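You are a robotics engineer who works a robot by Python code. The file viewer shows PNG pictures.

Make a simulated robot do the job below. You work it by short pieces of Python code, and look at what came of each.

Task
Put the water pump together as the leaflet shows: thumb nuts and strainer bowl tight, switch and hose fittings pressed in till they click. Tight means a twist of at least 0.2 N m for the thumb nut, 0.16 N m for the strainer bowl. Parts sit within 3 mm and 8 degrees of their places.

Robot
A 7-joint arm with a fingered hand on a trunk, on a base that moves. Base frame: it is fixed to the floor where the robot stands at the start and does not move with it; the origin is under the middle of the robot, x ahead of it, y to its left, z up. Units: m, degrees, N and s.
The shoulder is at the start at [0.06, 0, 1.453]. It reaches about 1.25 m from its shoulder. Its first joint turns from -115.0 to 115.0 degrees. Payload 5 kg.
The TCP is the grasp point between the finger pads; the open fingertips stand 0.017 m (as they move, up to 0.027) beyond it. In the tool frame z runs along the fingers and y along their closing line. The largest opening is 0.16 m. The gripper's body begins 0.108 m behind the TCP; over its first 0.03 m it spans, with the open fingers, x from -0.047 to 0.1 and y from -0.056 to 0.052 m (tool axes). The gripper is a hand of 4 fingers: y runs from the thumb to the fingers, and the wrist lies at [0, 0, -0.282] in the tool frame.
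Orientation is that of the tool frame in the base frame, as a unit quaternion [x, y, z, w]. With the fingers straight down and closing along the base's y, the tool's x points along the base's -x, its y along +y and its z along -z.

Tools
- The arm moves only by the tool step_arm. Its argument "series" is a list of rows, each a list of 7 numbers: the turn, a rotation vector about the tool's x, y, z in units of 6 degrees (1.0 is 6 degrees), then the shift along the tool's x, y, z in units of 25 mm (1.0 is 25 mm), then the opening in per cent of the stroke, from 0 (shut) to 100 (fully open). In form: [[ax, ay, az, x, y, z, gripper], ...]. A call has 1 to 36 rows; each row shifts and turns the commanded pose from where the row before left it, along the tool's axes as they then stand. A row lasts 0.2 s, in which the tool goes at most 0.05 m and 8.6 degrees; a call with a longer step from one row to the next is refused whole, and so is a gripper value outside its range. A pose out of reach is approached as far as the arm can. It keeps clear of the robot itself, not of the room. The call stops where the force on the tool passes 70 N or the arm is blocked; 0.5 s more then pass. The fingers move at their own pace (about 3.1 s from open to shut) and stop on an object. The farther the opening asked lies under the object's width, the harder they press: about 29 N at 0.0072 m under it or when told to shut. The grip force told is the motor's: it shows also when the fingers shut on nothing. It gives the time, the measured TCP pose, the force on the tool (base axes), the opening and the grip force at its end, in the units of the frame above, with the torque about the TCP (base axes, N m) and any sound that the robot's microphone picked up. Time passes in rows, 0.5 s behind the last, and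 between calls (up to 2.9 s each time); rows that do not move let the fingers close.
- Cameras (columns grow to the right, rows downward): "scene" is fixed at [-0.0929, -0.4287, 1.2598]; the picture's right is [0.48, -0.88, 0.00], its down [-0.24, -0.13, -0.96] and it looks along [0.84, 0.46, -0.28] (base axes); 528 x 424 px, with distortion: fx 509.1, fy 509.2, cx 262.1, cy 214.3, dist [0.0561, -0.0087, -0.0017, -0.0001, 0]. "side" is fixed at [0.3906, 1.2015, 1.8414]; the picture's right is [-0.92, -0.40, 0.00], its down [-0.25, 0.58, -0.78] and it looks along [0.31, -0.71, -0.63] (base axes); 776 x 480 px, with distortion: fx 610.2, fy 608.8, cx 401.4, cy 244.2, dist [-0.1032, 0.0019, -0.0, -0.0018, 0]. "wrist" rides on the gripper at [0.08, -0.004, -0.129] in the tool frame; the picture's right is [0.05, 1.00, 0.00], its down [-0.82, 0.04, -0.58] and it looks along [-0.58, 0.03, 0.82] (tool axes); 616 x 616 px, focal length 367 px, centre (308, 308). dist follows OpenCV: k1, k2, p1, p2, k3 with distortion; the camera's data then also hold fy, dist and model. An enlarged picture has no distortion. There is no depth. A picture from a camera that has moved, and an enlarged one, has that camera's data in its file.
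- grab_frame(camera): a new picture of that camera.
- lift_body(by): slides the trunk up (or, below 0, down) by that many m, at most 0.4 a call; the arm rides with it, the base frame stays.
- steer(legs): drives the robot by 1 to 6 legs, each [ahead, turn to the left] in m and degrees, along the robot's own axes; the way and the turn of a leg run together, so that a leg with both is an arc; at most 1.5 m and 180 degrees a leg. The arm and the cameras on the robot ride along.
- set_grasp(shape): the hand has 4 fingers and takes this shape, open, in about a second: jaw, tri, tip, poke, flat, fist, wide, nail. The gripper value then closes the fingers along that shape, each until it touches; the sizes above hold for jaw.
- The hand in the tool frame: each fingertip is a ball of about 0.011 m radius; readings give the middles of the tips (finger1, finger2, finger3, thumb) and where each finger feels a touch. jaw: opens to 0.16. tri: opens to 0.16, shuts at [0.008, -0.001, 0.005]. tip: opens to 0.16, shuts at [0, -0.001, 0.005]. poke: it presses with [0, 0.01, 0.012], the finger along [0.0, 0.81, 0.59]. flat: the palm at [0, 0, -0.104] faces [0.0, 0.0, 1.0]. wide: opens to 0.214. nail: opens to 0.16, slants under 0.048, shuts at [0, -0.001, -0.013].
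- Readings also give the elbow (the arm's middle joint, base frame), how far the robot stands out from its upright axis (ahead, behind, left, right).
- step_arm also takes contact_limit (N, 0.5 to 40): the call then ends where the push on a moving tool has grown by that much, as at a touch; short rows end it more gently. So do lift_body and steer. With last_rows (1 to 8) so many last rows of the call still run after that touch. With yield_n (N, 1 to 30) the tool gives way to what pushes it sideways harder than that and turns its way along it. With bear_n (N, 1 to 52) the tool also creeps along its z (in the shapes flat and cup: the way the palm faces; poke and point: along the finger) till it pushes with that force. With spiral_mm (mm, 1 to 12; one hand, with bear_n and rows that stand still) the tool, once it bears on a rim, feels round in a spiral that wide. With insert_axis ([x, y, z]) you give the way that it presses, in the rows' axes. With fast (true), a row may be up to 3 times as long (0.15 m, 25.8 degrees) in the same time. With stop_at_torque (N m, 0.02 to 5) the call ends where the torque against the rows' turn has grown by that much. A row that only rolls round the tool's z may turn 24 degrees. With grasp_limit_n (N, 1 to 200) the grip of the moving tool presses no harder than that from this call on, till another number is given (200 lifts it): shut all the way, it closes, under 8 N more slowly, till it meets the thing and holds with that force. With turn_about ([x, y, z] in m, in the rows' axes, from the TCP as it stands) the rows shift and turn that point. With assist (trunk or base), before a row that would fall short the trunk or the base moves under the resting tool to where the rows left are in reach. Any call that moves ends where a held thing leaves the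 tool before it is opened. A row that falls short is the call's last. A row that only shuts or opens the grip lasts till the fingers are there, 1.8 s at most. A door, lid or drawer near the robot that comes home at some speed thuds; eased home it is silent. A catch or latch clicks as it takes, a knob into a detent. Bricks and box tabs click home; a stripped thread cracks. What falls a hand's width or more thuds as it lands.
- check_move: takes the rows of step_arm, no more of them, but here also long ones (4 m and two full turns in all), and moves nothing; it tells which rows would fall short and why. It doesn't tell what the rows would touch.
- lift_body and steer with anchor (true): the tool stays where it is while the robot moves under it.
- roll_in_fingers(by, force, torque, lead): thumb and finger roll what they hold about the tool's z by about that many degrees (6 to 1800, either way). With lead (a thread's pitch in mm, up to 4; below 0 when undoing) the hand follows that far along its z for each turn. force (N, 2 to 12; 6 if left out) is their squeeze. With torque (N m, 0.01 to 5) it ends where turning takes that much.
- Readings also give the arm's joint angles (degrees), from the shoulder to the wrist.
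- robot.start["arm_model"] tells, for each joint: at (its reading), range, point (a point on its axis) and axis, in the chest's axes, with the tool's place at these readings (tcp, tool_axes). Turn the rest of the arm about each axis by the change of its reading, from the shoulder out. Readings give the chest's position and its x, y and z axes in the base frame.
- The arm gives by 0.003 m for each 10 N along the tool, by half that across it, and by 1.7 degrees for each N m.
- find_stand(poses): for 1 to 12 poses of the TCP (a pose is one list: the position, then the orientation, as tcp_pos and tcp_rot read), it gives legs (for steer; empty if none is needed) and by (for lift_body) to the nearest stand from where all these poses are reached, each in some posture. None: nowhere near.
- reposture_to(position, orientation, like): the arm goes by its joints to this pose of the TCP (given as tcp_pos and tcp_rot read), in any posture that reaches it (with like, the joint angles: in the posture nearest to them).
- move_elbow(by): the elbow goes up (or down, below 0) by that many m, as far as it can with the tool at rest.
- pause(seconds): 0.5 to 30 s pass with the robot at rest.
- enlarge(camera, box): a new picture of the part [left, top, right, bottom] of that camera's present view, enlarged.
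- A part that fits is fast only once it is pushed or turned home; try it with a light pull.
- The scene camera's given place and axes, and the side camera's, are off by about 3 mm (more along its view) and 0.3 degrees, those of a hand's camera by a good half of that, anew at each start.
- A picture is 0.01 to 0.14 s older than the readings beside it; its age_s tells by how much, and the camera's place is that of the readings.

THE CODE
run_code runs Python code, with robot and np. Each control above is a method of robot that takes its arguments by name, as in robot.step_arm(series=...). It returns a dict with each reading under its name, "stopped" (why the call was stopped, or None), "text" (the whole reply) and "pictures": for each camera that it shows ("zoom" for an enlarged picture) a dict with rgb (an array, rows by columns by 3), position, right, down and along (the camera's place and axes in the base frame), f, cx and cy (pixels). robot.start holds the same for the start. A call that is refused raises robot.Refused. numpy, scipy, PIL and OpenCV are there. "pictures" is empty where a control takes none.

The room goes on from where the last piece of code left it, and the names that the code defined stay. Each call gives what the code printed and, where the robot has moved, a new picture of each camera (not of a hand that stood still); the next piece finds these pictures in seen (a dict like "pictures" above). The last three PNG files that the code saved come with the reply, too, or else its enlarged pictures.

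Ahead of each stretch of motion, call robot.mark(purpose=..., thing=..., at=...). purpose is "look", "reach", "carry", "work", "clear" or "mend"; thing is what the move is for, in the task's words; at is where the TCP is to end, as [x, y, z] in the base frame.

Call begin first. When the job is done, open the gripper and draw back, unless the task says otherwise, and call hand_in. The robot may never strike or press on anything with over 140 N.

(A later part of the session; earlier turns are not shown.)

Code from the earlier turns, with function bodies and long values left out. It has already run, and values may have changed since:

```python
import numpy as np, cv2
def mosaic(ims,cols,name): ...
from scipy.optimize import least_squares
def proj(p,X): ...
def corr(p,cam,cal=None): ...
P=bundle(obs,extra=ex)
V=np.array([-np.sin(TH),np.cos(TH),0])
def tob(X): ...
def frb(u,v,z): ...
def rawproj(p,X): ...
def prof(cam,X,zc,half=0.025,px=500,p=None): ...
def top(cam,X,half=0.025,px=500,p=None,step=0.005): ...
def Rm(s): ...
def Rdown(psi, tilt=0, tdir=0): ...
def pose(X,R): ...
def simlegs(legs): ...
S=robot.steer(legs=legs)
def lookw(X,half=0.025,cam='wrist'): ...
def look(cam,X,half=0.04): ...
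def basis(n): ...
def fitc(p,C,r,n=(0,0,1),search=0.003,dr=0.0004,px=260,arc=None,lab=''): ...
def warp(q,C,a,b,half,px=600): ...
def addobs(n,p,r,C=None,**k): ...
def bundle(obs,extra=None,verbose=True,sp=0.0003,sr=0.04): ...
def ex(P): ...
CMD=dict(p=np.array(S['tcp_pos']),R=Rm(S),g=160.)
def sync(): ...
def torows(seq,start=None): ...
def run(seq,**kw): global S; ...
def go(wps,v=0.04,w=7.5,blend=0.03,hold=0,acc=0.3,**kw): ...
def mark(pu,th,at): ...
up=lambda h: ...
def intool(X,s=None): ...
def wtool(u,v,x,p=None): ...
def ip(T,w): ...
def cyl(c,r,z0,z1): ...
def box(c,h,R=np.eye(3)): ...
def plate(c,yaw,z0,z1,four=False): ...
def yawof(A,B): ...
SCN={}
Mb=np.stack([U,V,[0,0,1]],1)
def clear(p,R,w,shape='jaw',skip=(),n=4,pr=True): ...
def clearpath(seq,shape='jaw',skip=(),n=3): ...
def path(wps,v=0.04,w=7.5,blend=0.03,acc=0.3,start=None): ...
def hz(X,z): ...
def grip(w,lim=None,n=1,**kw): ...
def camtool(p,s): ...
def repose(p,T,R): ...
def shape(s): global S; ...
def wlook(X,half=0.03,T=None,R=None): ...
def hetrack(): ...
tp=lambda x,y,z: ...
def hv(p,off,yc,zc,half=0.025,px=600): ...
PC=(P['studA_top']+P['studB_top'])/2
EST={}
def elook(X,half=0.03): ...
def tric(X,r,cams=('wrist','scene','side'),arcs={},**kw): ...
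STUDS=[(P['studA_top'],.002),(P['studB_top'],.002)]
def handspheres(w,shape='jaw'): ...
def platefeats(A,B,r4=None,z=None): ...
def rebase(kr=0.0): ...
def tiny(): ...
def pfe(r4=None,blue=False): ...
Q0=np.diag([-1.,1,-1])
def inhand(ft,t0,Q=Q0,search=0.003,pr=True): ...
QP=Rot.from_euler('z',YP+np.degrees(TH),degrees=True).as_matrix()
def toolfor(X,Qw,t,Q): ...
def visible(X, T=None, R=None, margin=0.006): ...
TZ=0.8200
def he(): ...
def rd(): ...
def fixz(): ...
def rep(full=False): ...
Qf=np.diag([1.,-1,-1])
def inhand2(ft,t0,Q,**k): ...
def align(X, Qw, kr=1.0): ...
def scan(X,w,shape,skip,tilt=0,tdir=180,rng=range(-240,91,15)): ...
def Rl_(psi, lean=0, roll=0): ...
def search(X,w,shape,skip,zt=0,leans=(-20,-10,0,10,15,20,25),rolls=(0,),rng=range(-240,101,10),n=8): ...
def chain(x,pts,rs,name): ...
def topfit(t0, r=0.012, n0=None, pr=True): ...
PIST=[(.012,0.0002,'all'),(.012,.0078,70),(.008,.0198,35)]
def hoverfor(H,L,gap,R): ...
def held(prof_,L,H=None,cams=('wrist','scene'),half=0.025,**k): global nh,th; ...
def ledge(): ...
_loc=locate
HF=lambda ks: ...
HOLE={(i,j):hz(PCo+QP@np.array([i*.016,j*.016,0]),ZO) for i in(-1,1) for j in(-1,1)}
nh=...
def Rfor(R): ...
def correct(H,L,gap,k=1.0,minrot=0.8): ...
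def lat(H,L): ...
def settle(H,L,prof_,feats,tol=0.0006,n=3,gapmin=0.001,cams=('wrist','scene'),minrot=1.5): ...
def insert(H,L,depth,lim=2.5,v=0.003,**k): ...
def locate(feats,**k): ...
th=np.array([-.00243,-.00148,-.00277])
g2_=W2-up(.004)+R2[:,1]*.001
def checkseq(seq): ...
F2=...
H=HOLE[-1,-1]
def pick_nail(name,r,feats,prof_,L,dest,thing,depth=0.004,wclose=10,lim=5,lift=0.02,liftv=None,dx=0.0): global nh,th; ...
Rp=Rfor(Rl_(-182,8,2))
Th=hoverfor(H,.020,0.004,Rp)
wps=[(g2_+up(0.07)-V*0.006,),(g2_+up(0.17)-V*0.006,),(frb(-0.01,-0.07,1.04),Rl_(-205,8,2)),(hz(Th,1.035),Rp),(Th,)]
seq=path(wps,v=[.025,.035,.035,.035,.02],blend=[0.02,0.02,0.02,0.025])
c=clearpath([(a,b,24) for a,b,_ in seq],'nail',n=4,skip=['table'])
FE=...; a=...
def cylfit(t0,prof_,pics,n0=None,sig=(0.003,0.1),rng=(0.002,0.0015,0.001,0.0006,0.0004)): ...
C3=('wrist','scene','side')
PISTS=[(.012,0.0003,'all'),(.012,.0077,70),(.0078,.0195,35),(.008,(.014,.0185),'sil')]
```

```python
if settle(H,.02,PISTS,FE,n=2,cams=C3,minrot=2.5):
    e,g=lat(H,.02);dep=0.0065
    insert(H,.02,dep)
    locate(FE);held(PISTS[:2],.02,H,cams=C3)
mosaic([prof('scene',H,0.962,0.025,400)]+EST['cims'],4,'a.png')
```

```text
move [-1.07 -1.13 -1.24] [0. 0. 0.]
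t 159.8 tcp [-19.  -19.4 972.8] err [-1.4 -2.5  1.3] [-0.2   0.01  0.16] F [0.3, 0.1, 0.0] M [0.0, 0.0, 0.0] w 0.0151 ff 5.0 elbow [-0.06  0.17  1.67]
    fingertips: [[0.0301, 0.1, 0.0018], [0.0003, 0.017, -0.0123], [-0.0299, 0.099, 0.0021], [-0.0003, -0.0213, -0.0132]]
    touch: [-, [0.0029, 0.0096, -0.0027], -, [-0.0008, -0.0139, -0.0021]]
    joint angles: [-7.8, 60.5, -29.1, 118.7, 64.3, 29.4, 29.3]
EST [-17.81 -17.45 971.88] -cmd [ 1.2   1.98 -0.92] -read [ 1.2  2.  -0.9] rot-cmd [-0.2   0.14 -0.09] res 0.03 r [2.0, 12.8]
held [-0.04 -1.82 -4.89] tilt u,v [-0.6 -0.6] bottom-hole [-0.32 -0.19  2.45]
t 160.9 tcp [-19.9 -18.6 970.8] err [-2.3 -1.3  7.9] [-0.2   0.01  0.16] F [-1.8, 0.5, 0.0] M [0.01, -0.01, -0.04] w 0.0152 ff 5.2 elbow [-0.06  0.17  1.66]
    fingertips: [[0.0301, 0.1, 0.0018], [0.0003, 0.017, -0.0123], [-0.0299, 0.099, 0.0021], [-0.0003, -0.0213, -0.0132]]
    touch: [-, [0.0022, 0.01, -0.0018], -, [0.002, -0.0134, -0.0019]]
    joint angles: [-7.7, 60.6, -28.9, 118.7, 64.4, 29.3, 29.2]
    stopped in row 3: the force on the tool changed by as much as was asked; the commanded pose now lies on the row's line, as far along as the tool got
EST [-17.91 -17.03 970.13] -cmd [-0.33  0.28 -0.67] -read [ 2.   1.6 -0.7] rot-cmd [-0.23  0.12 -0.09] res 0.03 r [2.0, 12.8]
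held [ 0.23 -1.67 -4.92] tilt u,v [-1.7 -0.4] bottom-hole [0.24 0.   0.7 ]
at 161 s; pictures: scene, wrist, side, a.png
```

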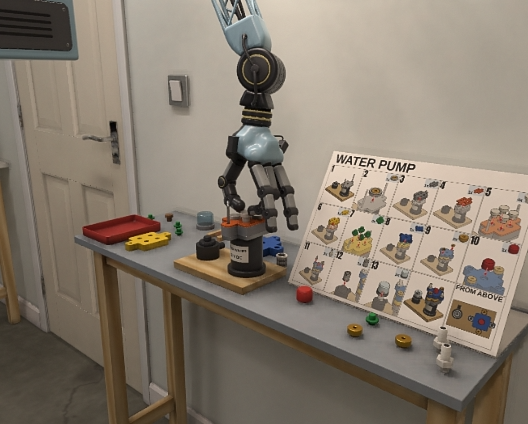

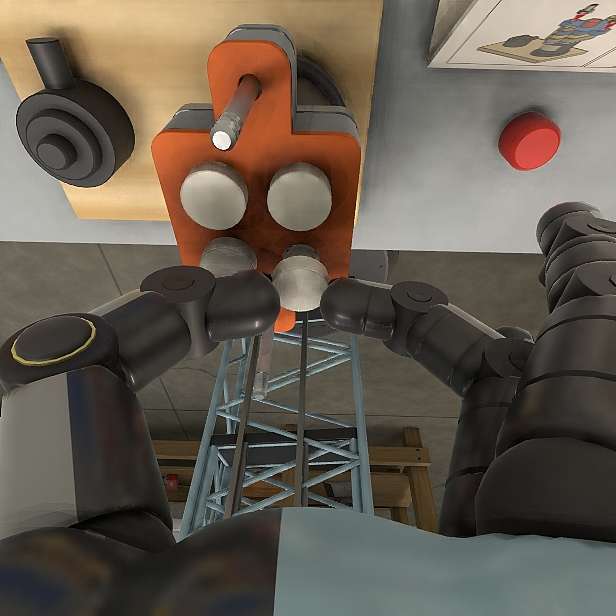

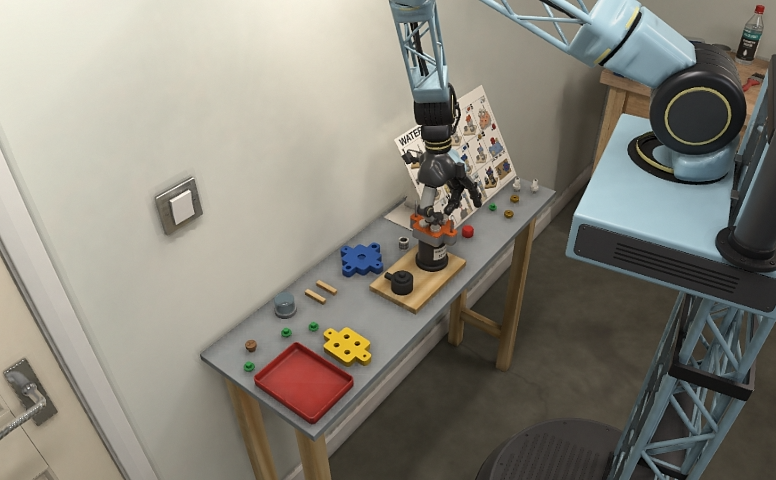

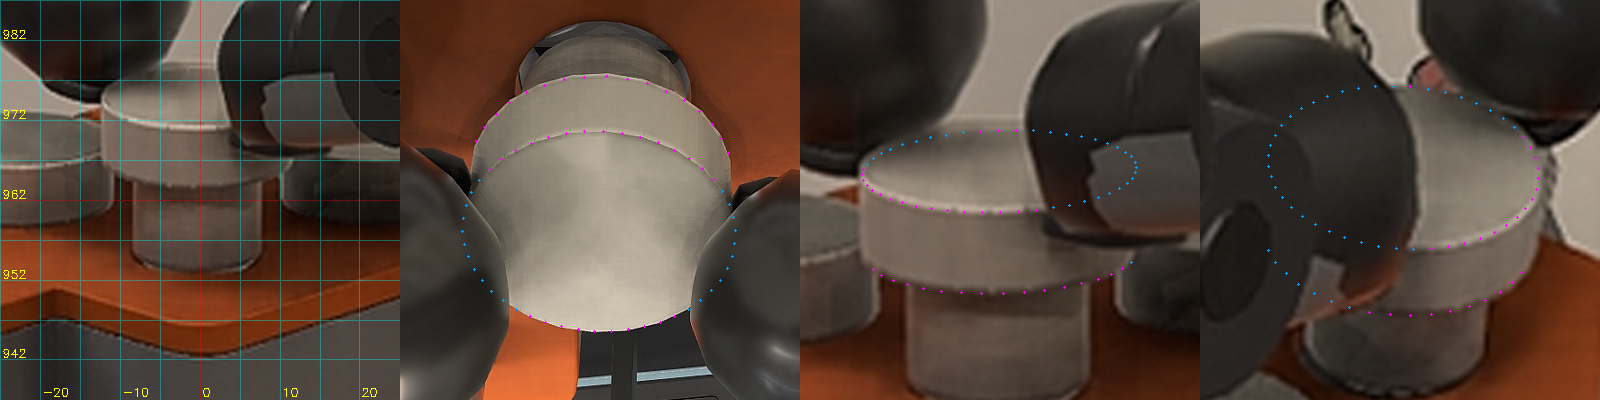

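```python
rebase()
a=CMD['p']+Mb@np.array([.0001,-.0004,0])
go([(a-up(.0007),),(a-up(.007),)],v=[.001,.0025],blend=0.0003,contact_limit=3.5)
if S['stopped']: fixz()
locate(FE);held(PISTS[:2],.02,H,cams=C3)
mosaic([prof('scene',H,0.962,0.025,400)]+EST['cims'],4,'a.png')
```

```text
t 162.1 tcp [-18.9 -18.3 963.3] err [-1.1 -0.8  0.2] [-0.21  0.13  0.17] F [0.6, 0.5, -0.2] M [0.01, 0.02, -0.01] w 0.0148 ff 5.1 elbow [-0.06  0.17  1.66]
    fingertips: [[0.0301, 0.1, 0.0018], [0.0, 0.0163, -0.0123], [-0.0299, 0.099, 0.0021], [-0.0003, -0.0213, -0.0132]]
    touch: [-, [0.001, 0.0099, -0.0027], -, [0.0009, -0.0138, -0.0015]]
    joint angles: [-7.3, 61.3, -28.3, 118.2, 64.8, 28.8, 28.9]
EST [-17.61 -17.47 962.77] -cmd [ 0.2  -0.04 -0.36] -read [ 1.3  0.8 -0.5] rot-cmd [-0.24  0.21 -0.03] res 0.02 r [2.0, 12.7]
held [ 0.33 -1.78 -4.53] tilt u,v [-3.2 -0.5] bottom-hole [ 1.1  -0.28 -7.04]
at 162 s; pictures: scene, wrist, side, a.png
```

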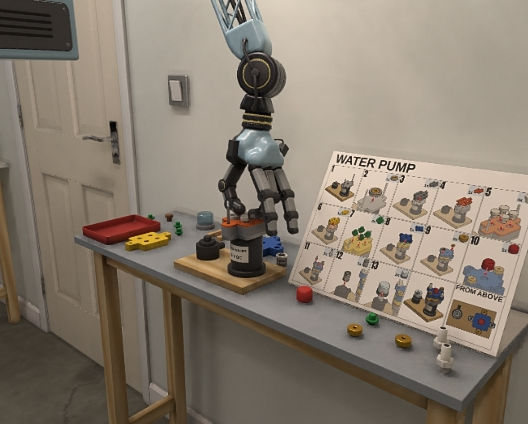

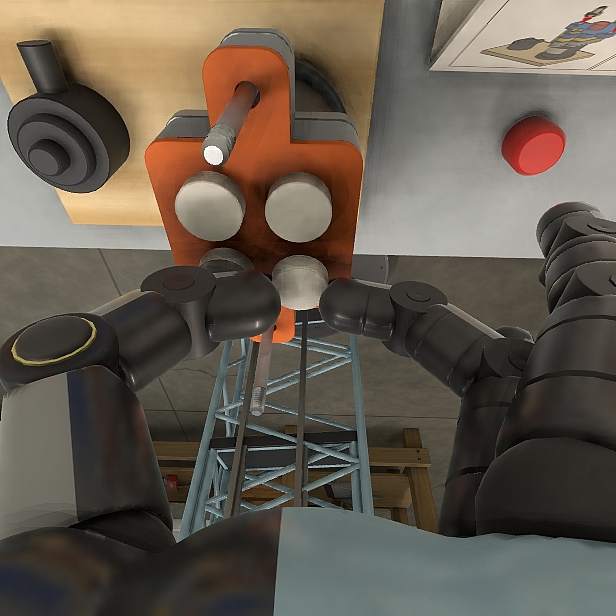

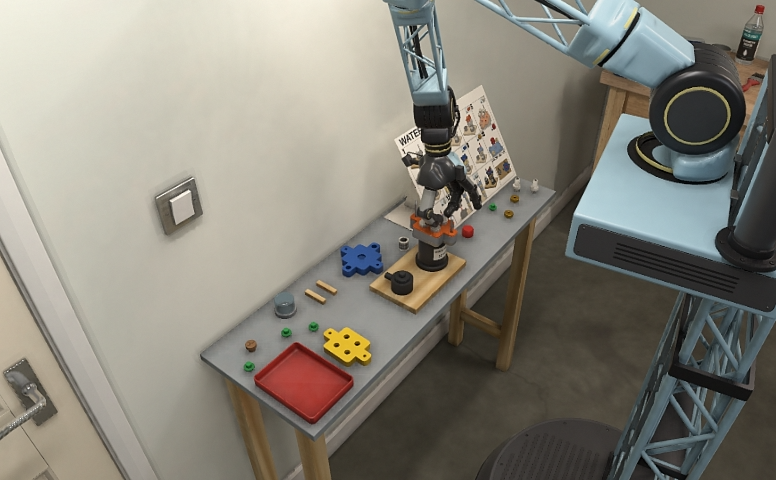

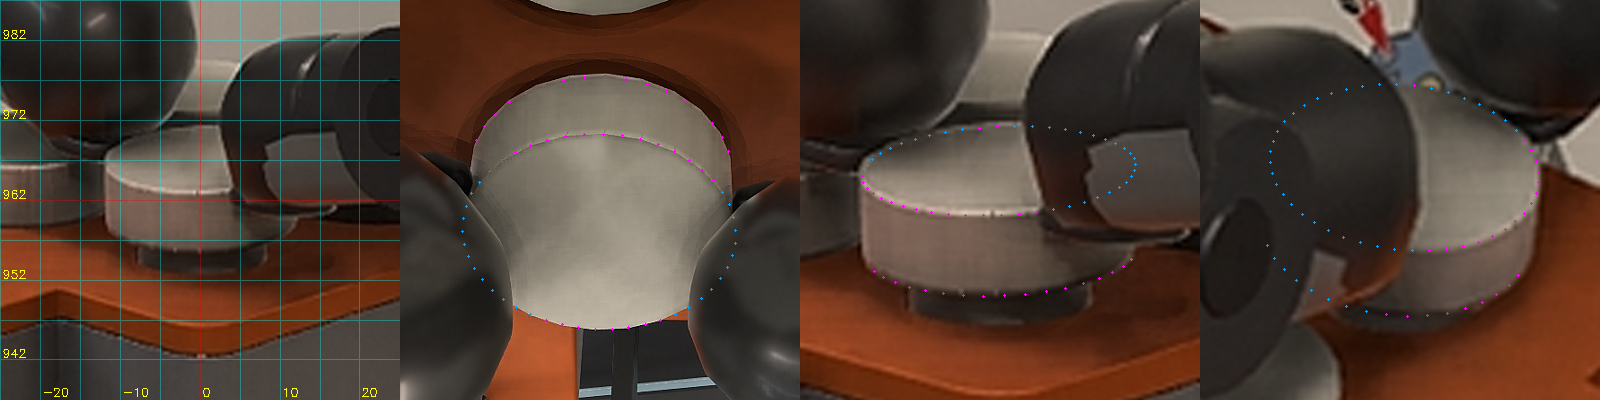

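```python
rebase()
mark('clear','piston',CMD['p'] if isinstance(CMD,dict) else CMD.p)
grip(31,200,n=1)
rep()
ims=[prof('scene',HOLE[-1,-1],0.962)]
print(type(ims[0]))
```

```text
t 163.5 tcp [-18.8 -18.  963.5] err [-1.2 -0.6  0.7] [-0.2   0.01  0.16] F [-0.4, 0.3, 0.1] M [0.0, 0.0, -0.05] w 0.0312 ff 0.0 elbow [-0.06  0.17  1.66]
    mean force: [0.05, 0.11, 0.07]
    fingertips: [[0.0301, 0.122, -0.0148], [0.0, 0.0262, -0.0124], [-0.03, 0.1225, -0.0137], [0.0001, -0.0289, -0.0135]]
    joint angles: [-7.3, 61.3, -28.3, 118.2, 64.9, 28.8, 28.9]
t 163.5 tcp [-18.8 -18.  963.5] err [-1.2 -0.6  0.7] [-0.2   0.01  0.16] F [-0.4, 0.3, 0.1] M [0.0, 0.0, -0.05] w 0.0312 ff 0.0 elbow [-0.06  0.17  1.66]
    mean force: [0.05, 0.11, 0.07]
    fingertips: [[0.0301, 0.122, -0.0148], [0.0, 0.0262, -0.0124], [-0.03, 0.1225, -0.0137], [0.0001, -0.0289, -0.0135]]
    joint angles: [-7.3, 61.3, -28.3, 118.2, 64.9, 28.8, 28.9]
<class 'numpy.ndarray'>
at 164 s; pictures: scene, wrist, side, 873_zoom.png
```

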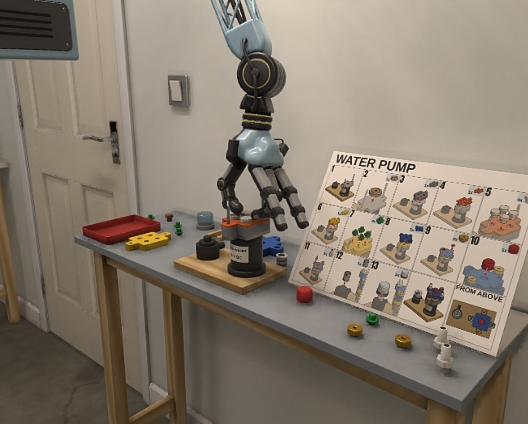

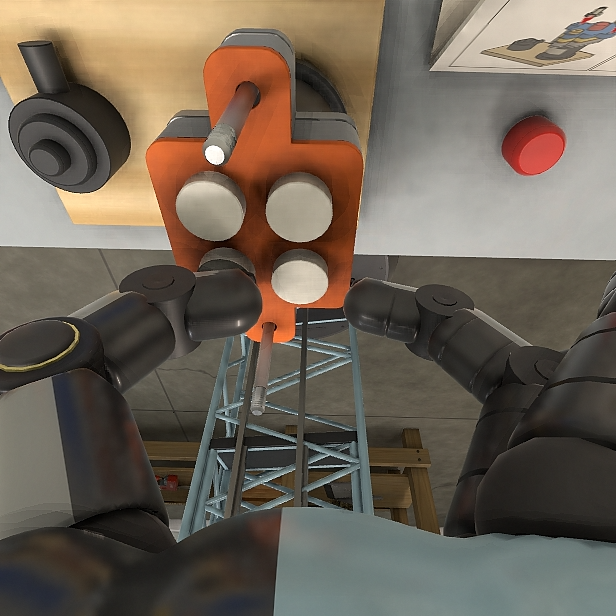

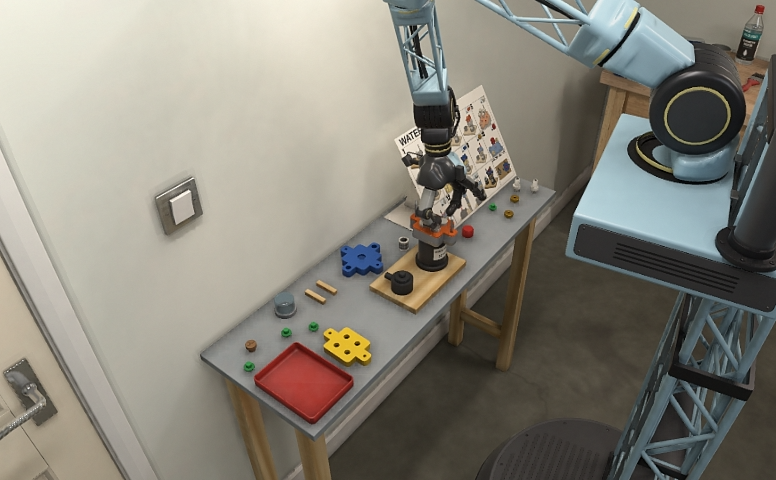

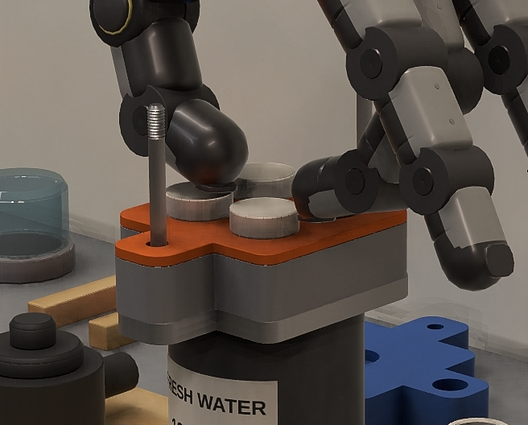

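```python
import inspect
from PIL import Image
ims=[]
for b in ([305,200,375,270],[350,210,420,280],[395,215,465,285],[450,225,520,295]):
    r=robot.enlarge(camera='scene',box=b); ims.append(r['pictures']['zoom']['rgb'])
print([i.shape for i in ims])
mosaic(ims,2,'leaf.png')
```

```text
[(425, 528, 3), (425, 528, 3), (425, 528, 3), (425, 528, 3)]
at 164 s; pictures: leaf.png
```

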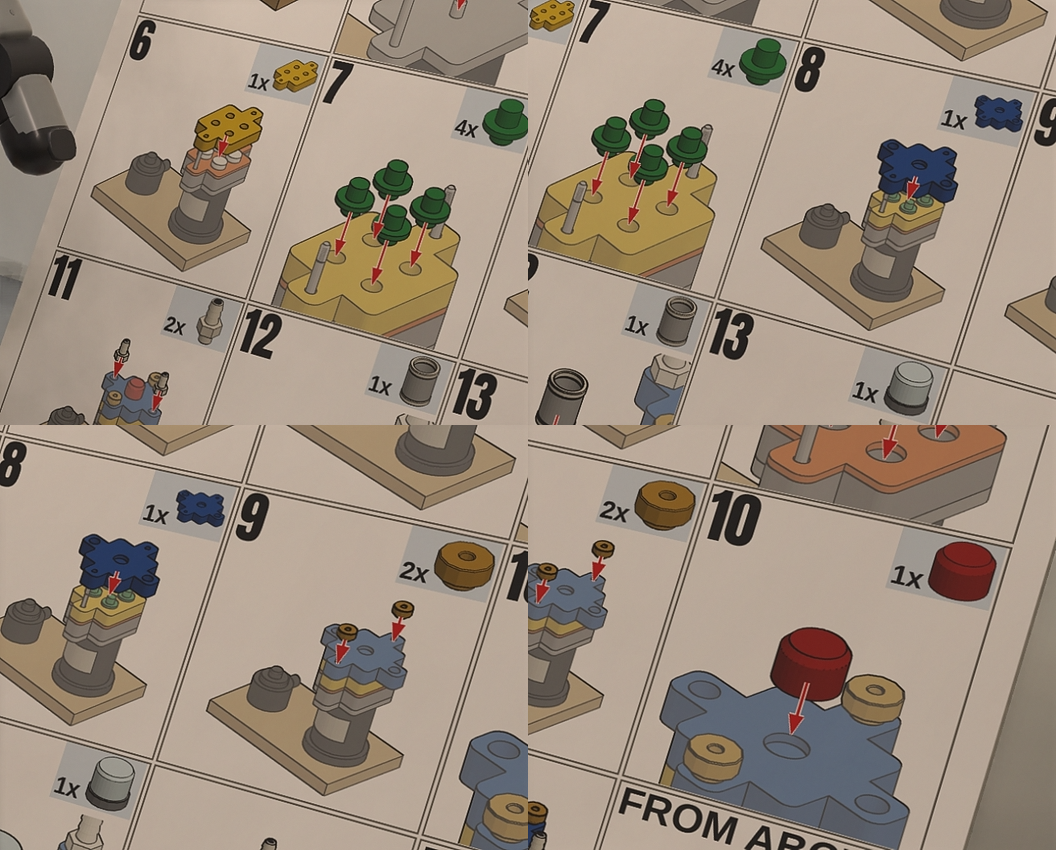

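```python
print(Q0,Qf,QP,PC)
for k,v in P.items(): print(k,np.round(tob(v)*1000,1))
```

```text
[[-1.  0.  0.]
 [ 0.  1.  0.]
 [ 0.  0. -1.]] [[ 1.  0.  0.]
 [ 0. -1.  0.]
 [ 0.  0. -1.]] [[ 0.9728  0.2316  0.    ]
 [-0.2316  0.9728 -0.    ]
 [-0.      0.      1.    ]] [0.7899 0.0947 1.0033]
bearing [ -60.5 -157.5  829.1]
blueB [202.8  96.8 839.7]
blueR [151.6  44.2 839.7]
brown [155.  468.4 839.5]
fit1 [  -5.2 -435.   862.5]
fit2 [ -52.  -460.7  862.6]
g1 [   1.  -307.1  838.9]
g2 [ 87.3 341.5 839.2]
g3 [123.8 391.8 839. ]
g4 [116.6 510.2 839. ]
grA [-65.2 220.7 839.7]
grB [ 36.5 241.1 839.7]
nut1 [ -51.9 -306.   833.2]
nut2 [ -28.8 -383.2  833.1]
orA [100.5 254.5 835.2]
screen [ 99.9 -14.3 849.2]
shaft [  0.   -0.  938.8]
strainer [  0.3 124.4 885.3]
studA_top [ -51.7    0.2 1003.4]
studB_top [  52.2    0.4 1003.2]
w1 [ -71.  -210.5  839.9]
w4 [200.5 502.4 840.1]
yA [-63.7 342.2 836.7]
yB [ 39.9 336.9 836.6]
w2 [ -3.3 -97.1 840.1]
w3 [165.  -21.9 840. ]
red [  -5.6 -161.5  846.3]
bowl [181.  338.  862.1]
grey [-14.4 230.9 839.7]
yellow [-11.9 339.6 836.7]
orB [203.9 247.7 835.2]
orange [152.2 251.1 835.2]
blueA [ 98.8  95.7 839.8]
blue [150.8  96.3 839.8]
at 164 s; pictures: none, as the robot has not moved
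```

```python
SCN['pmm']=cyl(tob(HOLE[-1,-1]),.012,.955,.963)
Y=P['yellow'];yy=yawof(P['yA'],P['yB']);print(yy)
for psi in (-180+yy,yy):
  for w in (78,84,90):
    print(psi,w,clear(hz(Y,TZ+0.0197),Rdown(psi),w,'jaw',skip=('yellow','table')))
print('place',clear(hz(PC,0.9705+0.003),Rdown(-180),76,'jaw',skip=()),clear(hz(PC,0.9705+0.003),Rdown(-180),88,'jaw',skip=()))
Ry=Rdown(-180+yy)
wps=[(CMD['p']+up(0.055),),(hz(frb(-0.015,0.06,0),1.035),None),(hz(Y,0.95),Ry)]
seq=path(wps,v=[.02,.035,.04]);print(len(seq),clearpath(seq,'nail',n=4));checkseq(seq)
print(clear(hz(Y,0.95),Ry,160,'jaw'))
ims=[top('side',Y,0.08),top('scene',Y,0.08),prof('scene',HOLE[-1,-1],0.962)]
mosaic(ims,3,'a.png')
```

```text
-2.947251416075702
-182.94725141607572 78 [(-2.7, 'tray', 'th_2'), (67.3, 'g2', 'f1_2'), (91.4, 'blocks', 'f1_2'), (102.4, 'board', 'f1_1')]
-182.94725141607572 84 [(-5.3, 'tray', 'th_2'), (69.2, 'g2', 'f1_2'), (91.4, 'blocks', 'f1_2'), (100.5, 'board', 'f1_1')]
-182.94725141607572 90 [(-7.9, 'tray', 'th_2'), (71.2, 'g2', 'f1_2'), (91.5, 'blocks', 'f1_2'), (98.6, 'board', 'f1_1')]
-2.947251416075702 78 [(-4.9, 'tray', 'f1_2'), (59.1, 'g2', 'f3_2'), (80.4, 'g3', 'f3_2'), (108.4, 'board', 'th_1')]
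-2.947251416075702 84 [(-6.7, 'tray', 'f1_2'), (60.8, 'g2', 'f3_2'), (80.4, 'g3', 'f3_2'), (107.2, 'board', 'th_1')]
-2.947251416075702 90 [(-8.6, 'tray', 'f1_2'), (62.4, 'g2', 'f3_2'), (80.4, 'g3', 'f3_2'), (105.5, 'board', 'th_2')]
place [(6.8, 'stack', 'th_2'), (13.4, 'pmm', 'f3_2'), (13.8, 'p11', 'th_2'), (14.2, 'p1m', 'f1_2')] [(11.0, 'stack', 'th_2'), (19.0, 'pmm', 'f3_2'), (19.2, 'p11', 'th_2'), (19.6, 'p1m', 'f1_2')]
15 [(6.8, 'pm1', 'th_2', 0), (8.6, 'studA', 'sq2', 6), (10.5, 'pmm', 'th_2', 0), (14.3, 'p11', 'th_2', 0)]
every row is in reach
[(91.7, 'tray', 'th_2'), (109.3, 'yellow', 'f1_2'), (109.8, 'strbody', 'nail'), (111.4, 'strboss', 'nail')]
at 164 s; pictures: scene, wrist, side, a.png
```

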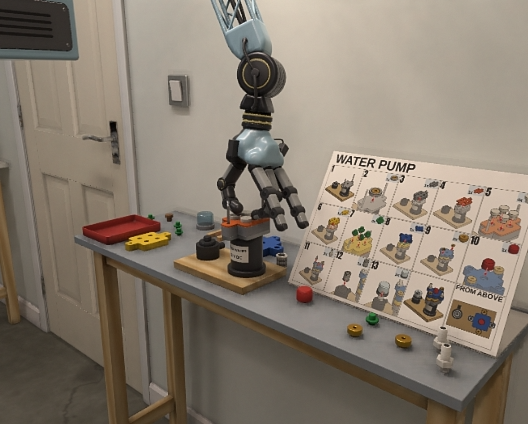

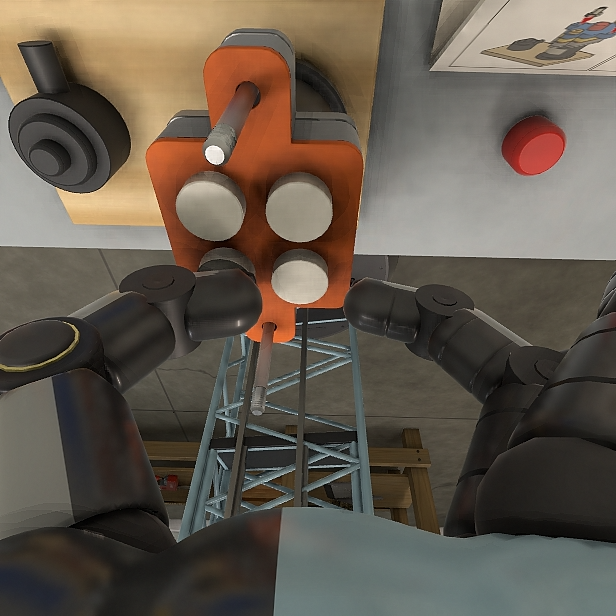

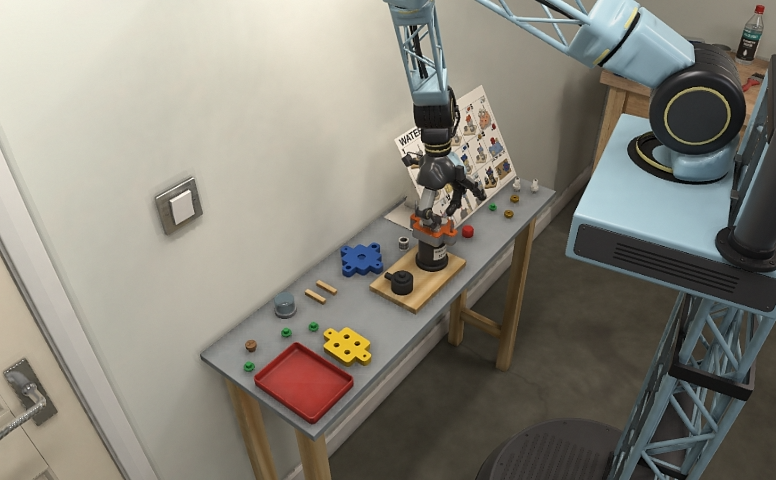

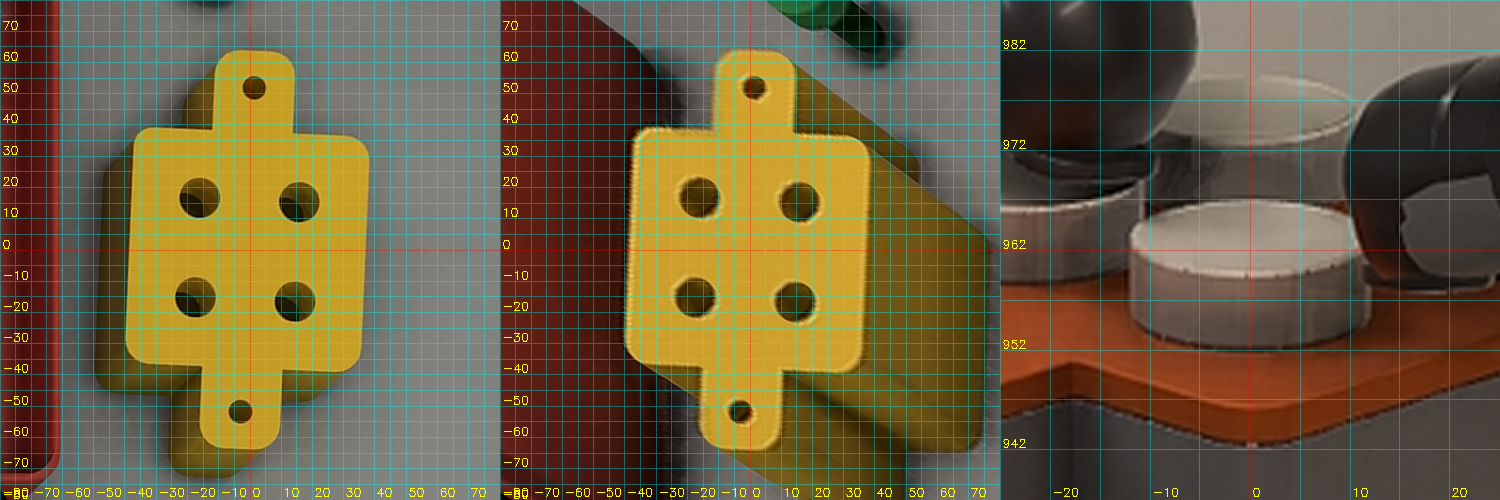

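```python
for w in (128,132,136):
    print(w,clear(hz(Y,TZ+0.0197),Rdown(-90+yy),w,'jaw',skip=('yellow',)))
print('place',clear(hz(PC,0.9705+0.003),Rdown(-90),128,'jaw',skip=()))
for w in (76,84,128,136):
    sp,nm=handspheres(w,'jaw');print(w,[(n,np.round(s*1000,1).tolist()) for s,n in zip(sp,nm) if (n.startswith('th_2') or n.startswith('f2_2') or n=='nail')])
X=frb(-0.012,0.39,0.84)
ims=[look('side',X,0.07)['rgb'],look('scene',X,0.09)['rgb']]
ims=[cv2.resize(i,(int(i.shape[1]*560/i.shape[0]),560)) for i in ims]
Image.fromarray(np.hstack(ims)).save('a.png')
```

```text
128 [(2.4, 'table', 'nail'), (3.1, 'g2', 'f2_2'), (25.5, 'tray', 'f1_2'), (42.4, 'g3', 'f1_2')]
132 [(1.5, 'g2', 'f2_2'), (2.6, 'table', 'nail'), (25.6, 'tray', 'f1_2'), (41.0, 'g3', 'f1_2')]
136 [(-0.1, 'g2', 'f2_2'), (2.9, 'table', 'nail'), (25.7, 'tray', 'f1_2'), (39.6, 'g3', 'f1_2')]
place [(1.0, 'studA', 'th_1'), (6.3, 'studB', 'f2_1'), (6.6, 'stack', 'th_2'), (27.1, 'flange', 'th_2')]
76 [('f2_2', [0.0, 61.3, -16.0, 12.0]), ('f2_2', [0.0, 59.1, -12.4, 11.7]), ('f2_2', [0.0, 57.0, -8.8, 11.4]), ('f2_2', [0.0, 54.8, -5.1, 11.1]), ('f2_2', [0.0, 52.6, -1.5, 10.8]), ('f2_2', [0.0, 50.4, 2.2, 10.5]), ('f2_2', [0.0, 48.2, 5.8, 10.2]), ('th_2', [0.0, -54.2, -19.2, 13.5]), ('th_2', [0.0, -53.5, -15.3, 13.3]), ('th_2', [0.0, -52.9, -11.4, 13.1]), ('th_2', [0.0, -52.3, -7.5, 13.0]), ('th_2', [0.0, -51.7, -3.6, 12.8]), ('th_2', [0.0, -51.0, 0.3, 12.6]), ('th_2', [0.0, -50.4, 4.2, 12.4]), ('nail', [26.0, 48.9, 17.3, 1.5]), ('nail', [34.0, 48.9, 17.3, 1.5]), ('nail', [-4.0, 48.9, 17.3, 1.5]), ('nail', [4.0, 48.9, 17.3, 1.5]), ('nail', [-34.0, 48.9, 17.3, 1.5]), ('nail', [-26.0, 48.9, 17.3, 1.5]), ('nail', [-5.0, -57.1, 16.4, 1.5]), ('nail', [5.0, -57.1, 16.4, 1.5])]
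84 [('f2_2', [0.0, 64.0, -16.5, 12.0]), ('f2_2', [0.0, 62.0, -12.8, 11.7]), ('f2_2', [0.0, 60.1, -9.1, 11.4]), ('f2_2', [0.0, 58.1, -5.4, 11.1]), ('f2_2', [0.0, 56.1, -1.6, 10.8]), ('f2_2', [0.0, 54.2, 2.1, 10.5]), ('f2_2', [0.0, 52.2, 5.8, 10.2]), ('th_2', [0.0, -57.0, -19.3, 13.5]), ('th_2', [0.0, -56.6, -15.4, 13.3]), ('th_2', [0.0, -56.1, -11.5, 13.1]), ('th_2', [0.0, -55.7, -7.6, 13.0]), ('th_2', [0.0, -55.3, -3.6, 12.8]), ('th_2', [0.0, -54.8, 0.3, 12.6]), ('th_2', [0.0, -54.4, 4.2, 12.4]), ('nail', [26.0, 53.5, 17.2, 1.5]), ('nail', [34.0, 53.5, 17.2, 1.5]), ('nail', [-4.0, 53.5, 17.2, 1.5]), ('nail', [4.0, 53.5, 17.2, 1.5]), ('nail', [-34.0, 53.5, 17.2, 1.5]), ('nail', [-26.0, 53.5, 17.2, 1.5]), ('nail', [-5.0, -61.6, 16.1, 1.5]), ('nail', [5.0, -61.6, 16.1, 1.5])]
128 [('f2_2', [0.0, 76.3, -18.4, 12.0]), ('f2_2', [0.0, 76.0, -14.4, 11.7]), ('f2_2', [0.0, 75.6, -10.4, 11.4]), ('f2_2', [0.0, 75.2, -6.3, 11.1]), ('f2_2', [0.0, 74.9, -2.3, 10.8]), ('f2_2', [0.0, 74.6, 1.8, 10.5]), ('f2_2', [0.0, 74.2, 5.8, 10.2]), ('th_2', [0.0, -72.5, -19.7, 13.5]), ('th_2', [0.0, -73.2, -15.7, 13.3]), ('th_2', [0.0, -73.8, -11.8, 13.1]), ('th_2', [0.0, -74.4, -7.8, 13.0]), ('th_2', [0.0, -75.1, -3.8, 12.8]), ('th_2', [0.0, -75.8, 0.2, 12.6]), ('th_2', [0.0, -76.4, 4.2, 12.4]), ('nail', [26.0, 79.9, 15.8, 1.5]), ('nail', [34.0, 79.9, 15.8, 1.5]), ('nail', [-4.0, 79.9, 15.8, 1.5]), ('nail', [4.0, 79.9, 15.8, 1.5]), ('nail', [-34.0, 79.9, 15.8, 1.5]), ('nail', [-26.0, 79.9, 15.8, 1.5]), ('nail', [-5.0, -86.6, 13.7, 1.5]), ('nail', [5.0, -86.6, 13.7, 1.5])]
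136 [('f2_2', [0.0, 78.3, -18.7, 12.0]), ('f2_2', [0.0, 78.3, -14.6, 11.7]), ('f2_2', [0.0, 78.3, -10.5, 11.4]), ('f2_2', [0.0, 78.2, -6.4, 11.1]), ('f2_2', [0.0, 78.2, -2.4, 10.8]), ('f2_2', [0.0, 78.2, 1.7, 10.5]), ('f2_2', [0.0, 78.2, 5.8, 10.2]), ('th_2', [0.0, -75.3, -19.8, 13.5]), ('th_2', [0.0, -76.2, -15.8, 13.3]), ('th_2', [0.0, -77.0, -11.8, 13.1]), ('th_2', [0.0, -77.8, -7.8, 13.0]), ('th_2', [0.0, -78.7, -3.8, 12.8]), ('th_2', [0.0, -79.6, 0.2, 12.6]), ('th_2', [0.0, -80.4, 4.2, 12.4]), ('nail', [26.0, 84.7, 15.3, 1.5]), ('nail', [34.0, 84.7, 15.3, 1.5]), ('nail', [-4.0, 84.7, 15.3, 1.5]), ('nail', [4.0, 84.7, 15.3, 1.5]), ('nail', [-34.0, 84.7, 15.3, 1.5]), ('nail', [-26.0, 84.7, 15.3, 1.5]), ('nail', [-5.0, -91.0, 13.2, 1.5]), ('nail', [5.0, -91.0, 13.2, 1.5])]
at 164 s; pictures: a.png
```

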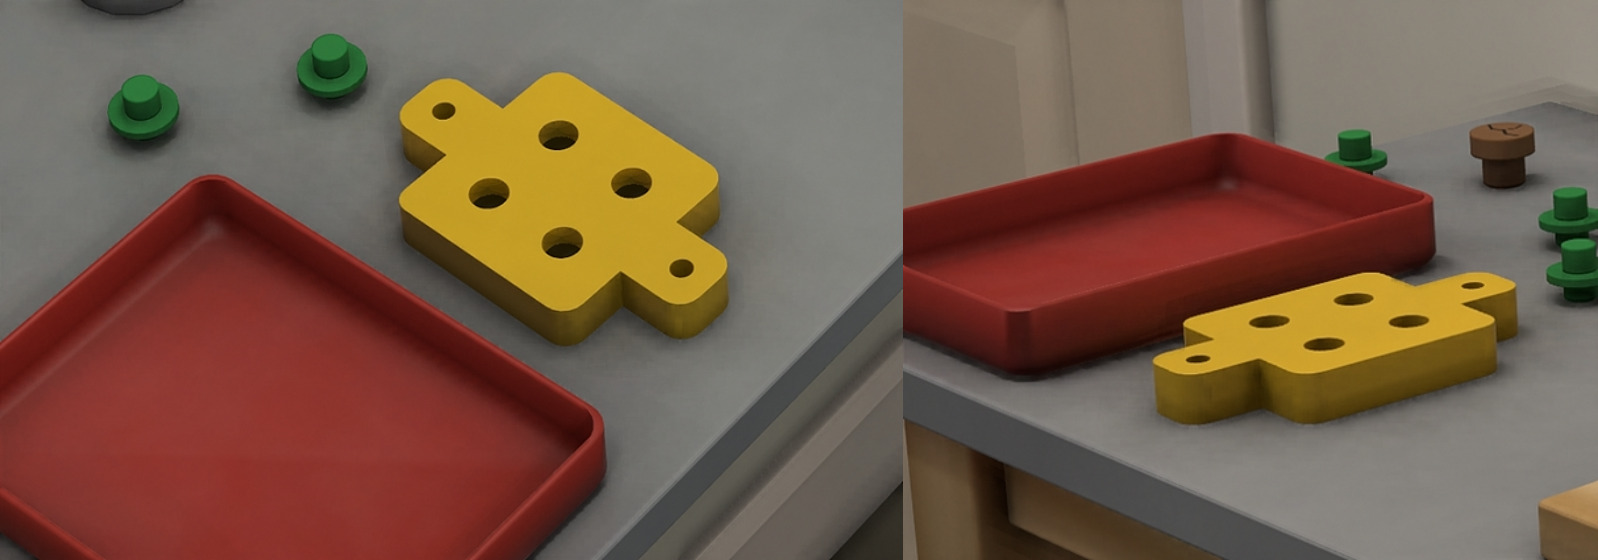

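```python
ims=[]
for z in (0.838,0.842):
    X=frb(-0.012,0.40,z)
    ims+=[top('side',X,0.085,px=680),top('scene',X,0.085,px=680)]
mosaic(ims,2,'a.png')
```

```text
at 164 s; pictures: a.png
```

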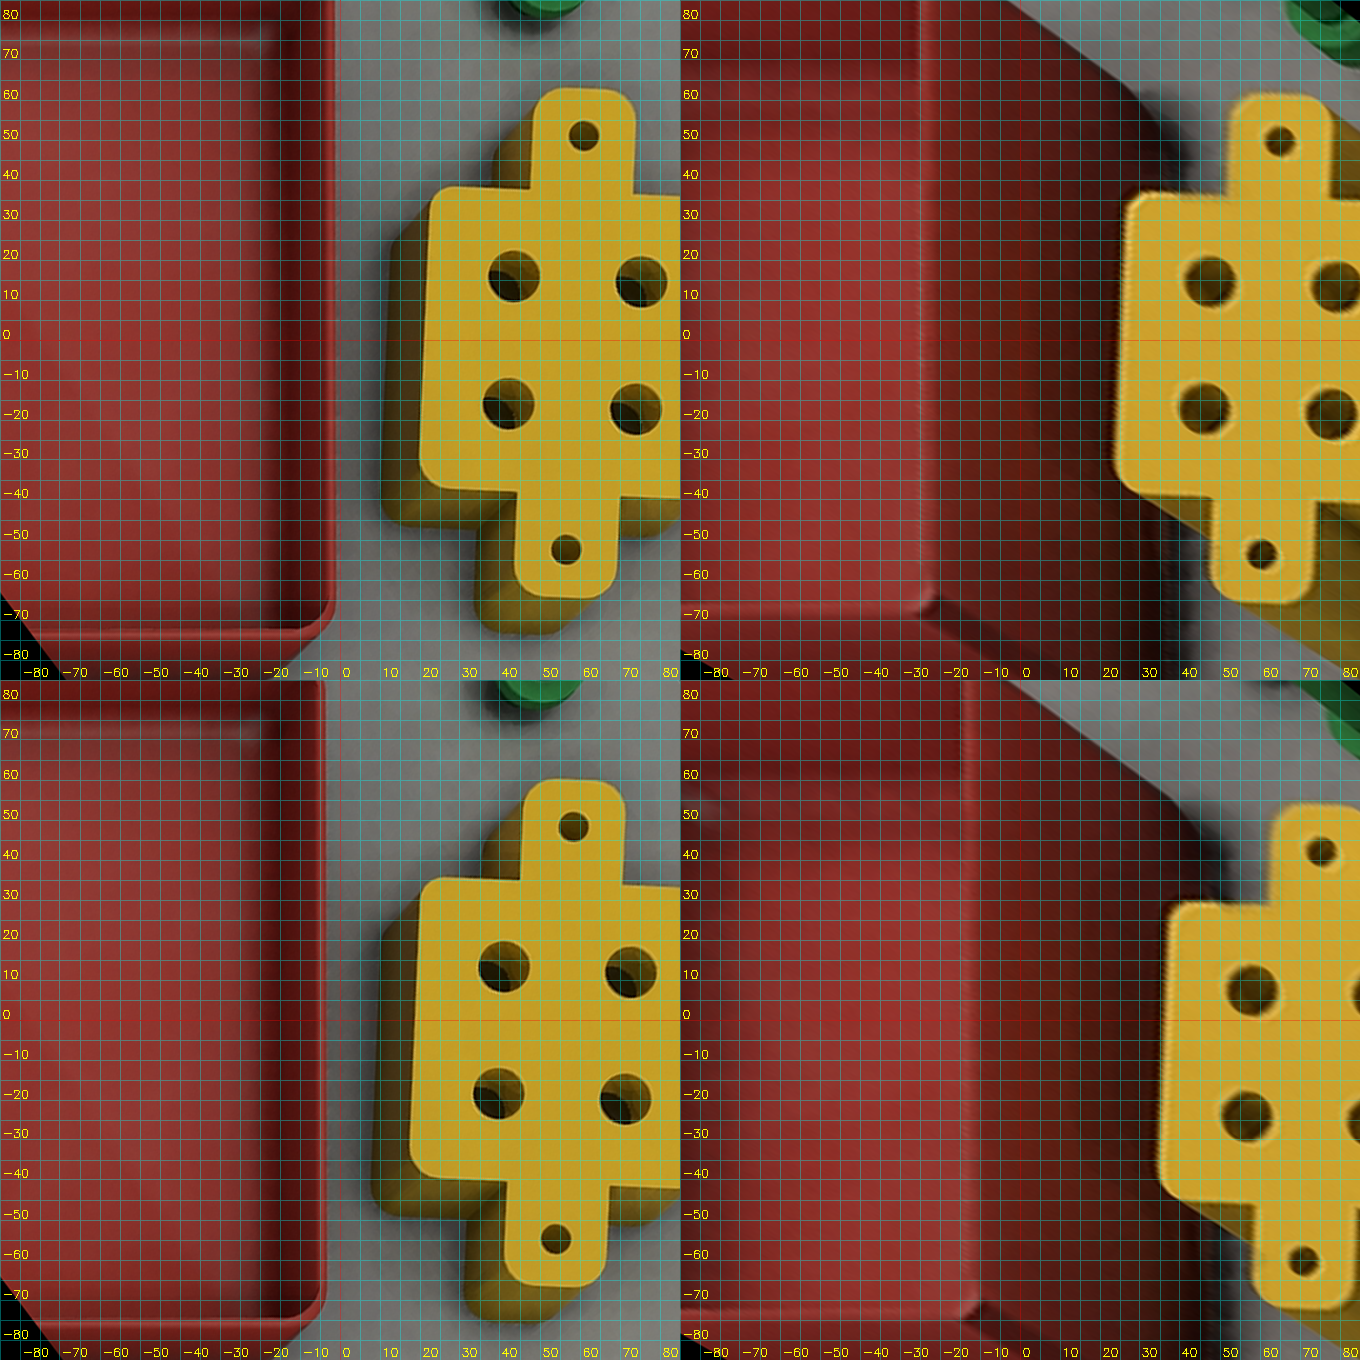

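```python
SCN['tray']=box(np.array([-0.005,0.405+0.11,0.832]),np.array([0.084,0.11,0.0125]))
Gy=hz(Y,TZ+0.0197)+Ry[:,1]*0.0052
print(clear(Gy,Ry,88,'jaw'))
wps=[(CMD['p']+up(0.06),),(frb(-0.015,0.14,1.035),None),(hz(Gy,0.93),Ry)]
seq=path(wps,v=[.022,.04,.04]);print(len(seq),clearpath(seq,'nail',n=4))
mark('clear','piston',CMD['p']+up(0.06))
n0=4
mark('reach','yellow plate',Gy)
run(seq)
shape('jaw')
go([(hz(Gy,0.872),Ry,88)],v=0.01,hold=2)
print(S['grip_width'])
```

```text
[(0.6, 'tray', 'th_2'), (0.8, 'yellow', 'th_2'), (1.0, 'table', 'nail'), (74.1, 'g2', 'f1_2')]
15 [(6.8, 'pm1', 'th_2', 0), (10.4, 'pmm', 'th_2', 0), (14.3, 'p11', 'th_2', 0), (14.5, 'stack', 'f2_2', 0)]
t 166.9 tcp [-14.9 332.4 930.6] err [-2.8 -1.9  0.6] [-0.14  0.22  0.35] F [0.2, -1.4, -0.5] M [0.0, 0.03, 0.0] w 0.0316 ff 0.0 elbow [-0.19  0.4   1.64]
    fingertips: [[0.0302, 0.1242, -0.0149], [0.0, 0.0262, -0.0124], [-0.0298, 0.1255, -0.0145], [0.0001, -0.0289, -0.0135]]
    joint angles: [-40.4, 63.9, -23.0, 111.3, 72.0, 21.7, 61.5]
t 167.8 tcp [-15.  332.3 930.8] err [-2.9 -2.1  0.8] [-0.01  0.11  0.35] F [-0.5, 0.7, 0.1] M [0.0, -0.04, 0.01] w 0.1594 ff 0.1 elbow [-0.19  0.39  1.64]
    fingertips: [[0.0299, 0.091, 0.0056], [0.0006, 0.0898, 0.0075], [-0.0297, 0.0927, 0.0058], [-0.0001, -0.0882, 0.006]]
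    joint angles: [-40.2, 63.8, -22.8, 111.4, 72.2, 21.5, 61.1]
t 170.2 tcp [-13.4 333.  873. ] err [-1.3 -1.4  1. ] [-0.01  0.11  0.35] F [0.7, 0.2, 0.0] M [-0.03, 0.0, -0.02] w 0.0875 ff 0.1 elbow [-0.16  0.39  1.59]
    mean force: [0.13, 0.16, -0.13]
    fingertips: [[0.0294, 0.0533, 0.0062], [0.0, 0.054, 0.0049], [-0.0304, 0.0541, 0.0061], [-0.0005, -0.0556, 0.0037]]
    joint angles: [-37.0, 69.4, -18.8, 107.5, 76.6, 18.2, 56.7]
0.0875
at 170 s; pictures: scene, wrist, side
```

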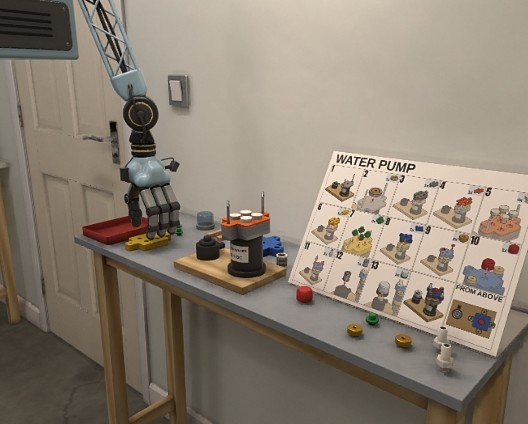

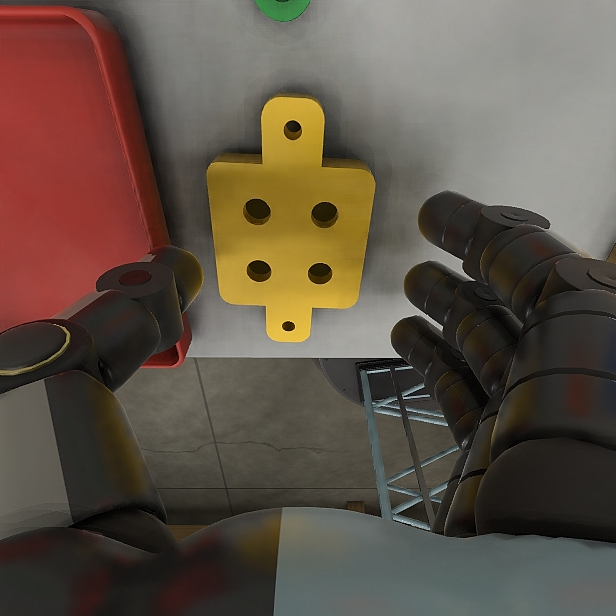

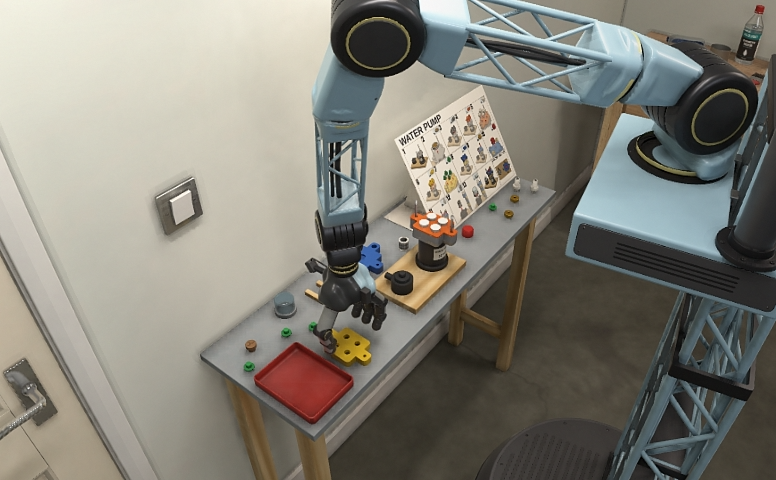

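```python
YF=platefeats(P['yA'],P['yB'],.0065)
T,R=_loc(YF)
X=frb(0.01,0.39,0.8445)
ims=[top('wrist',X,0.04,px=600,p=elook(X,0.05)),top('side',X,0.04,px=600)]
X=frb(0.01,0.39,0.8367)
ims+=[top('wrist',X,0.04,px=600,p=elook(X,0.05))]
mosaic(ims,3,'a.png');mosaic(EST['ims'],6,'b.png')
```

```text
EST [-13.1  332.44 873.26] -cmd [-0.94 -1.93  1.26] -read [ 0.3 -0.6  0.3] rot-cmd [-0.04  0.19 -0.17] res 0.08 r [3.8, 3.8, 6.5, 6.5, 6.4, 6.5]
at 170 s; pictures: a.png, b.png
```

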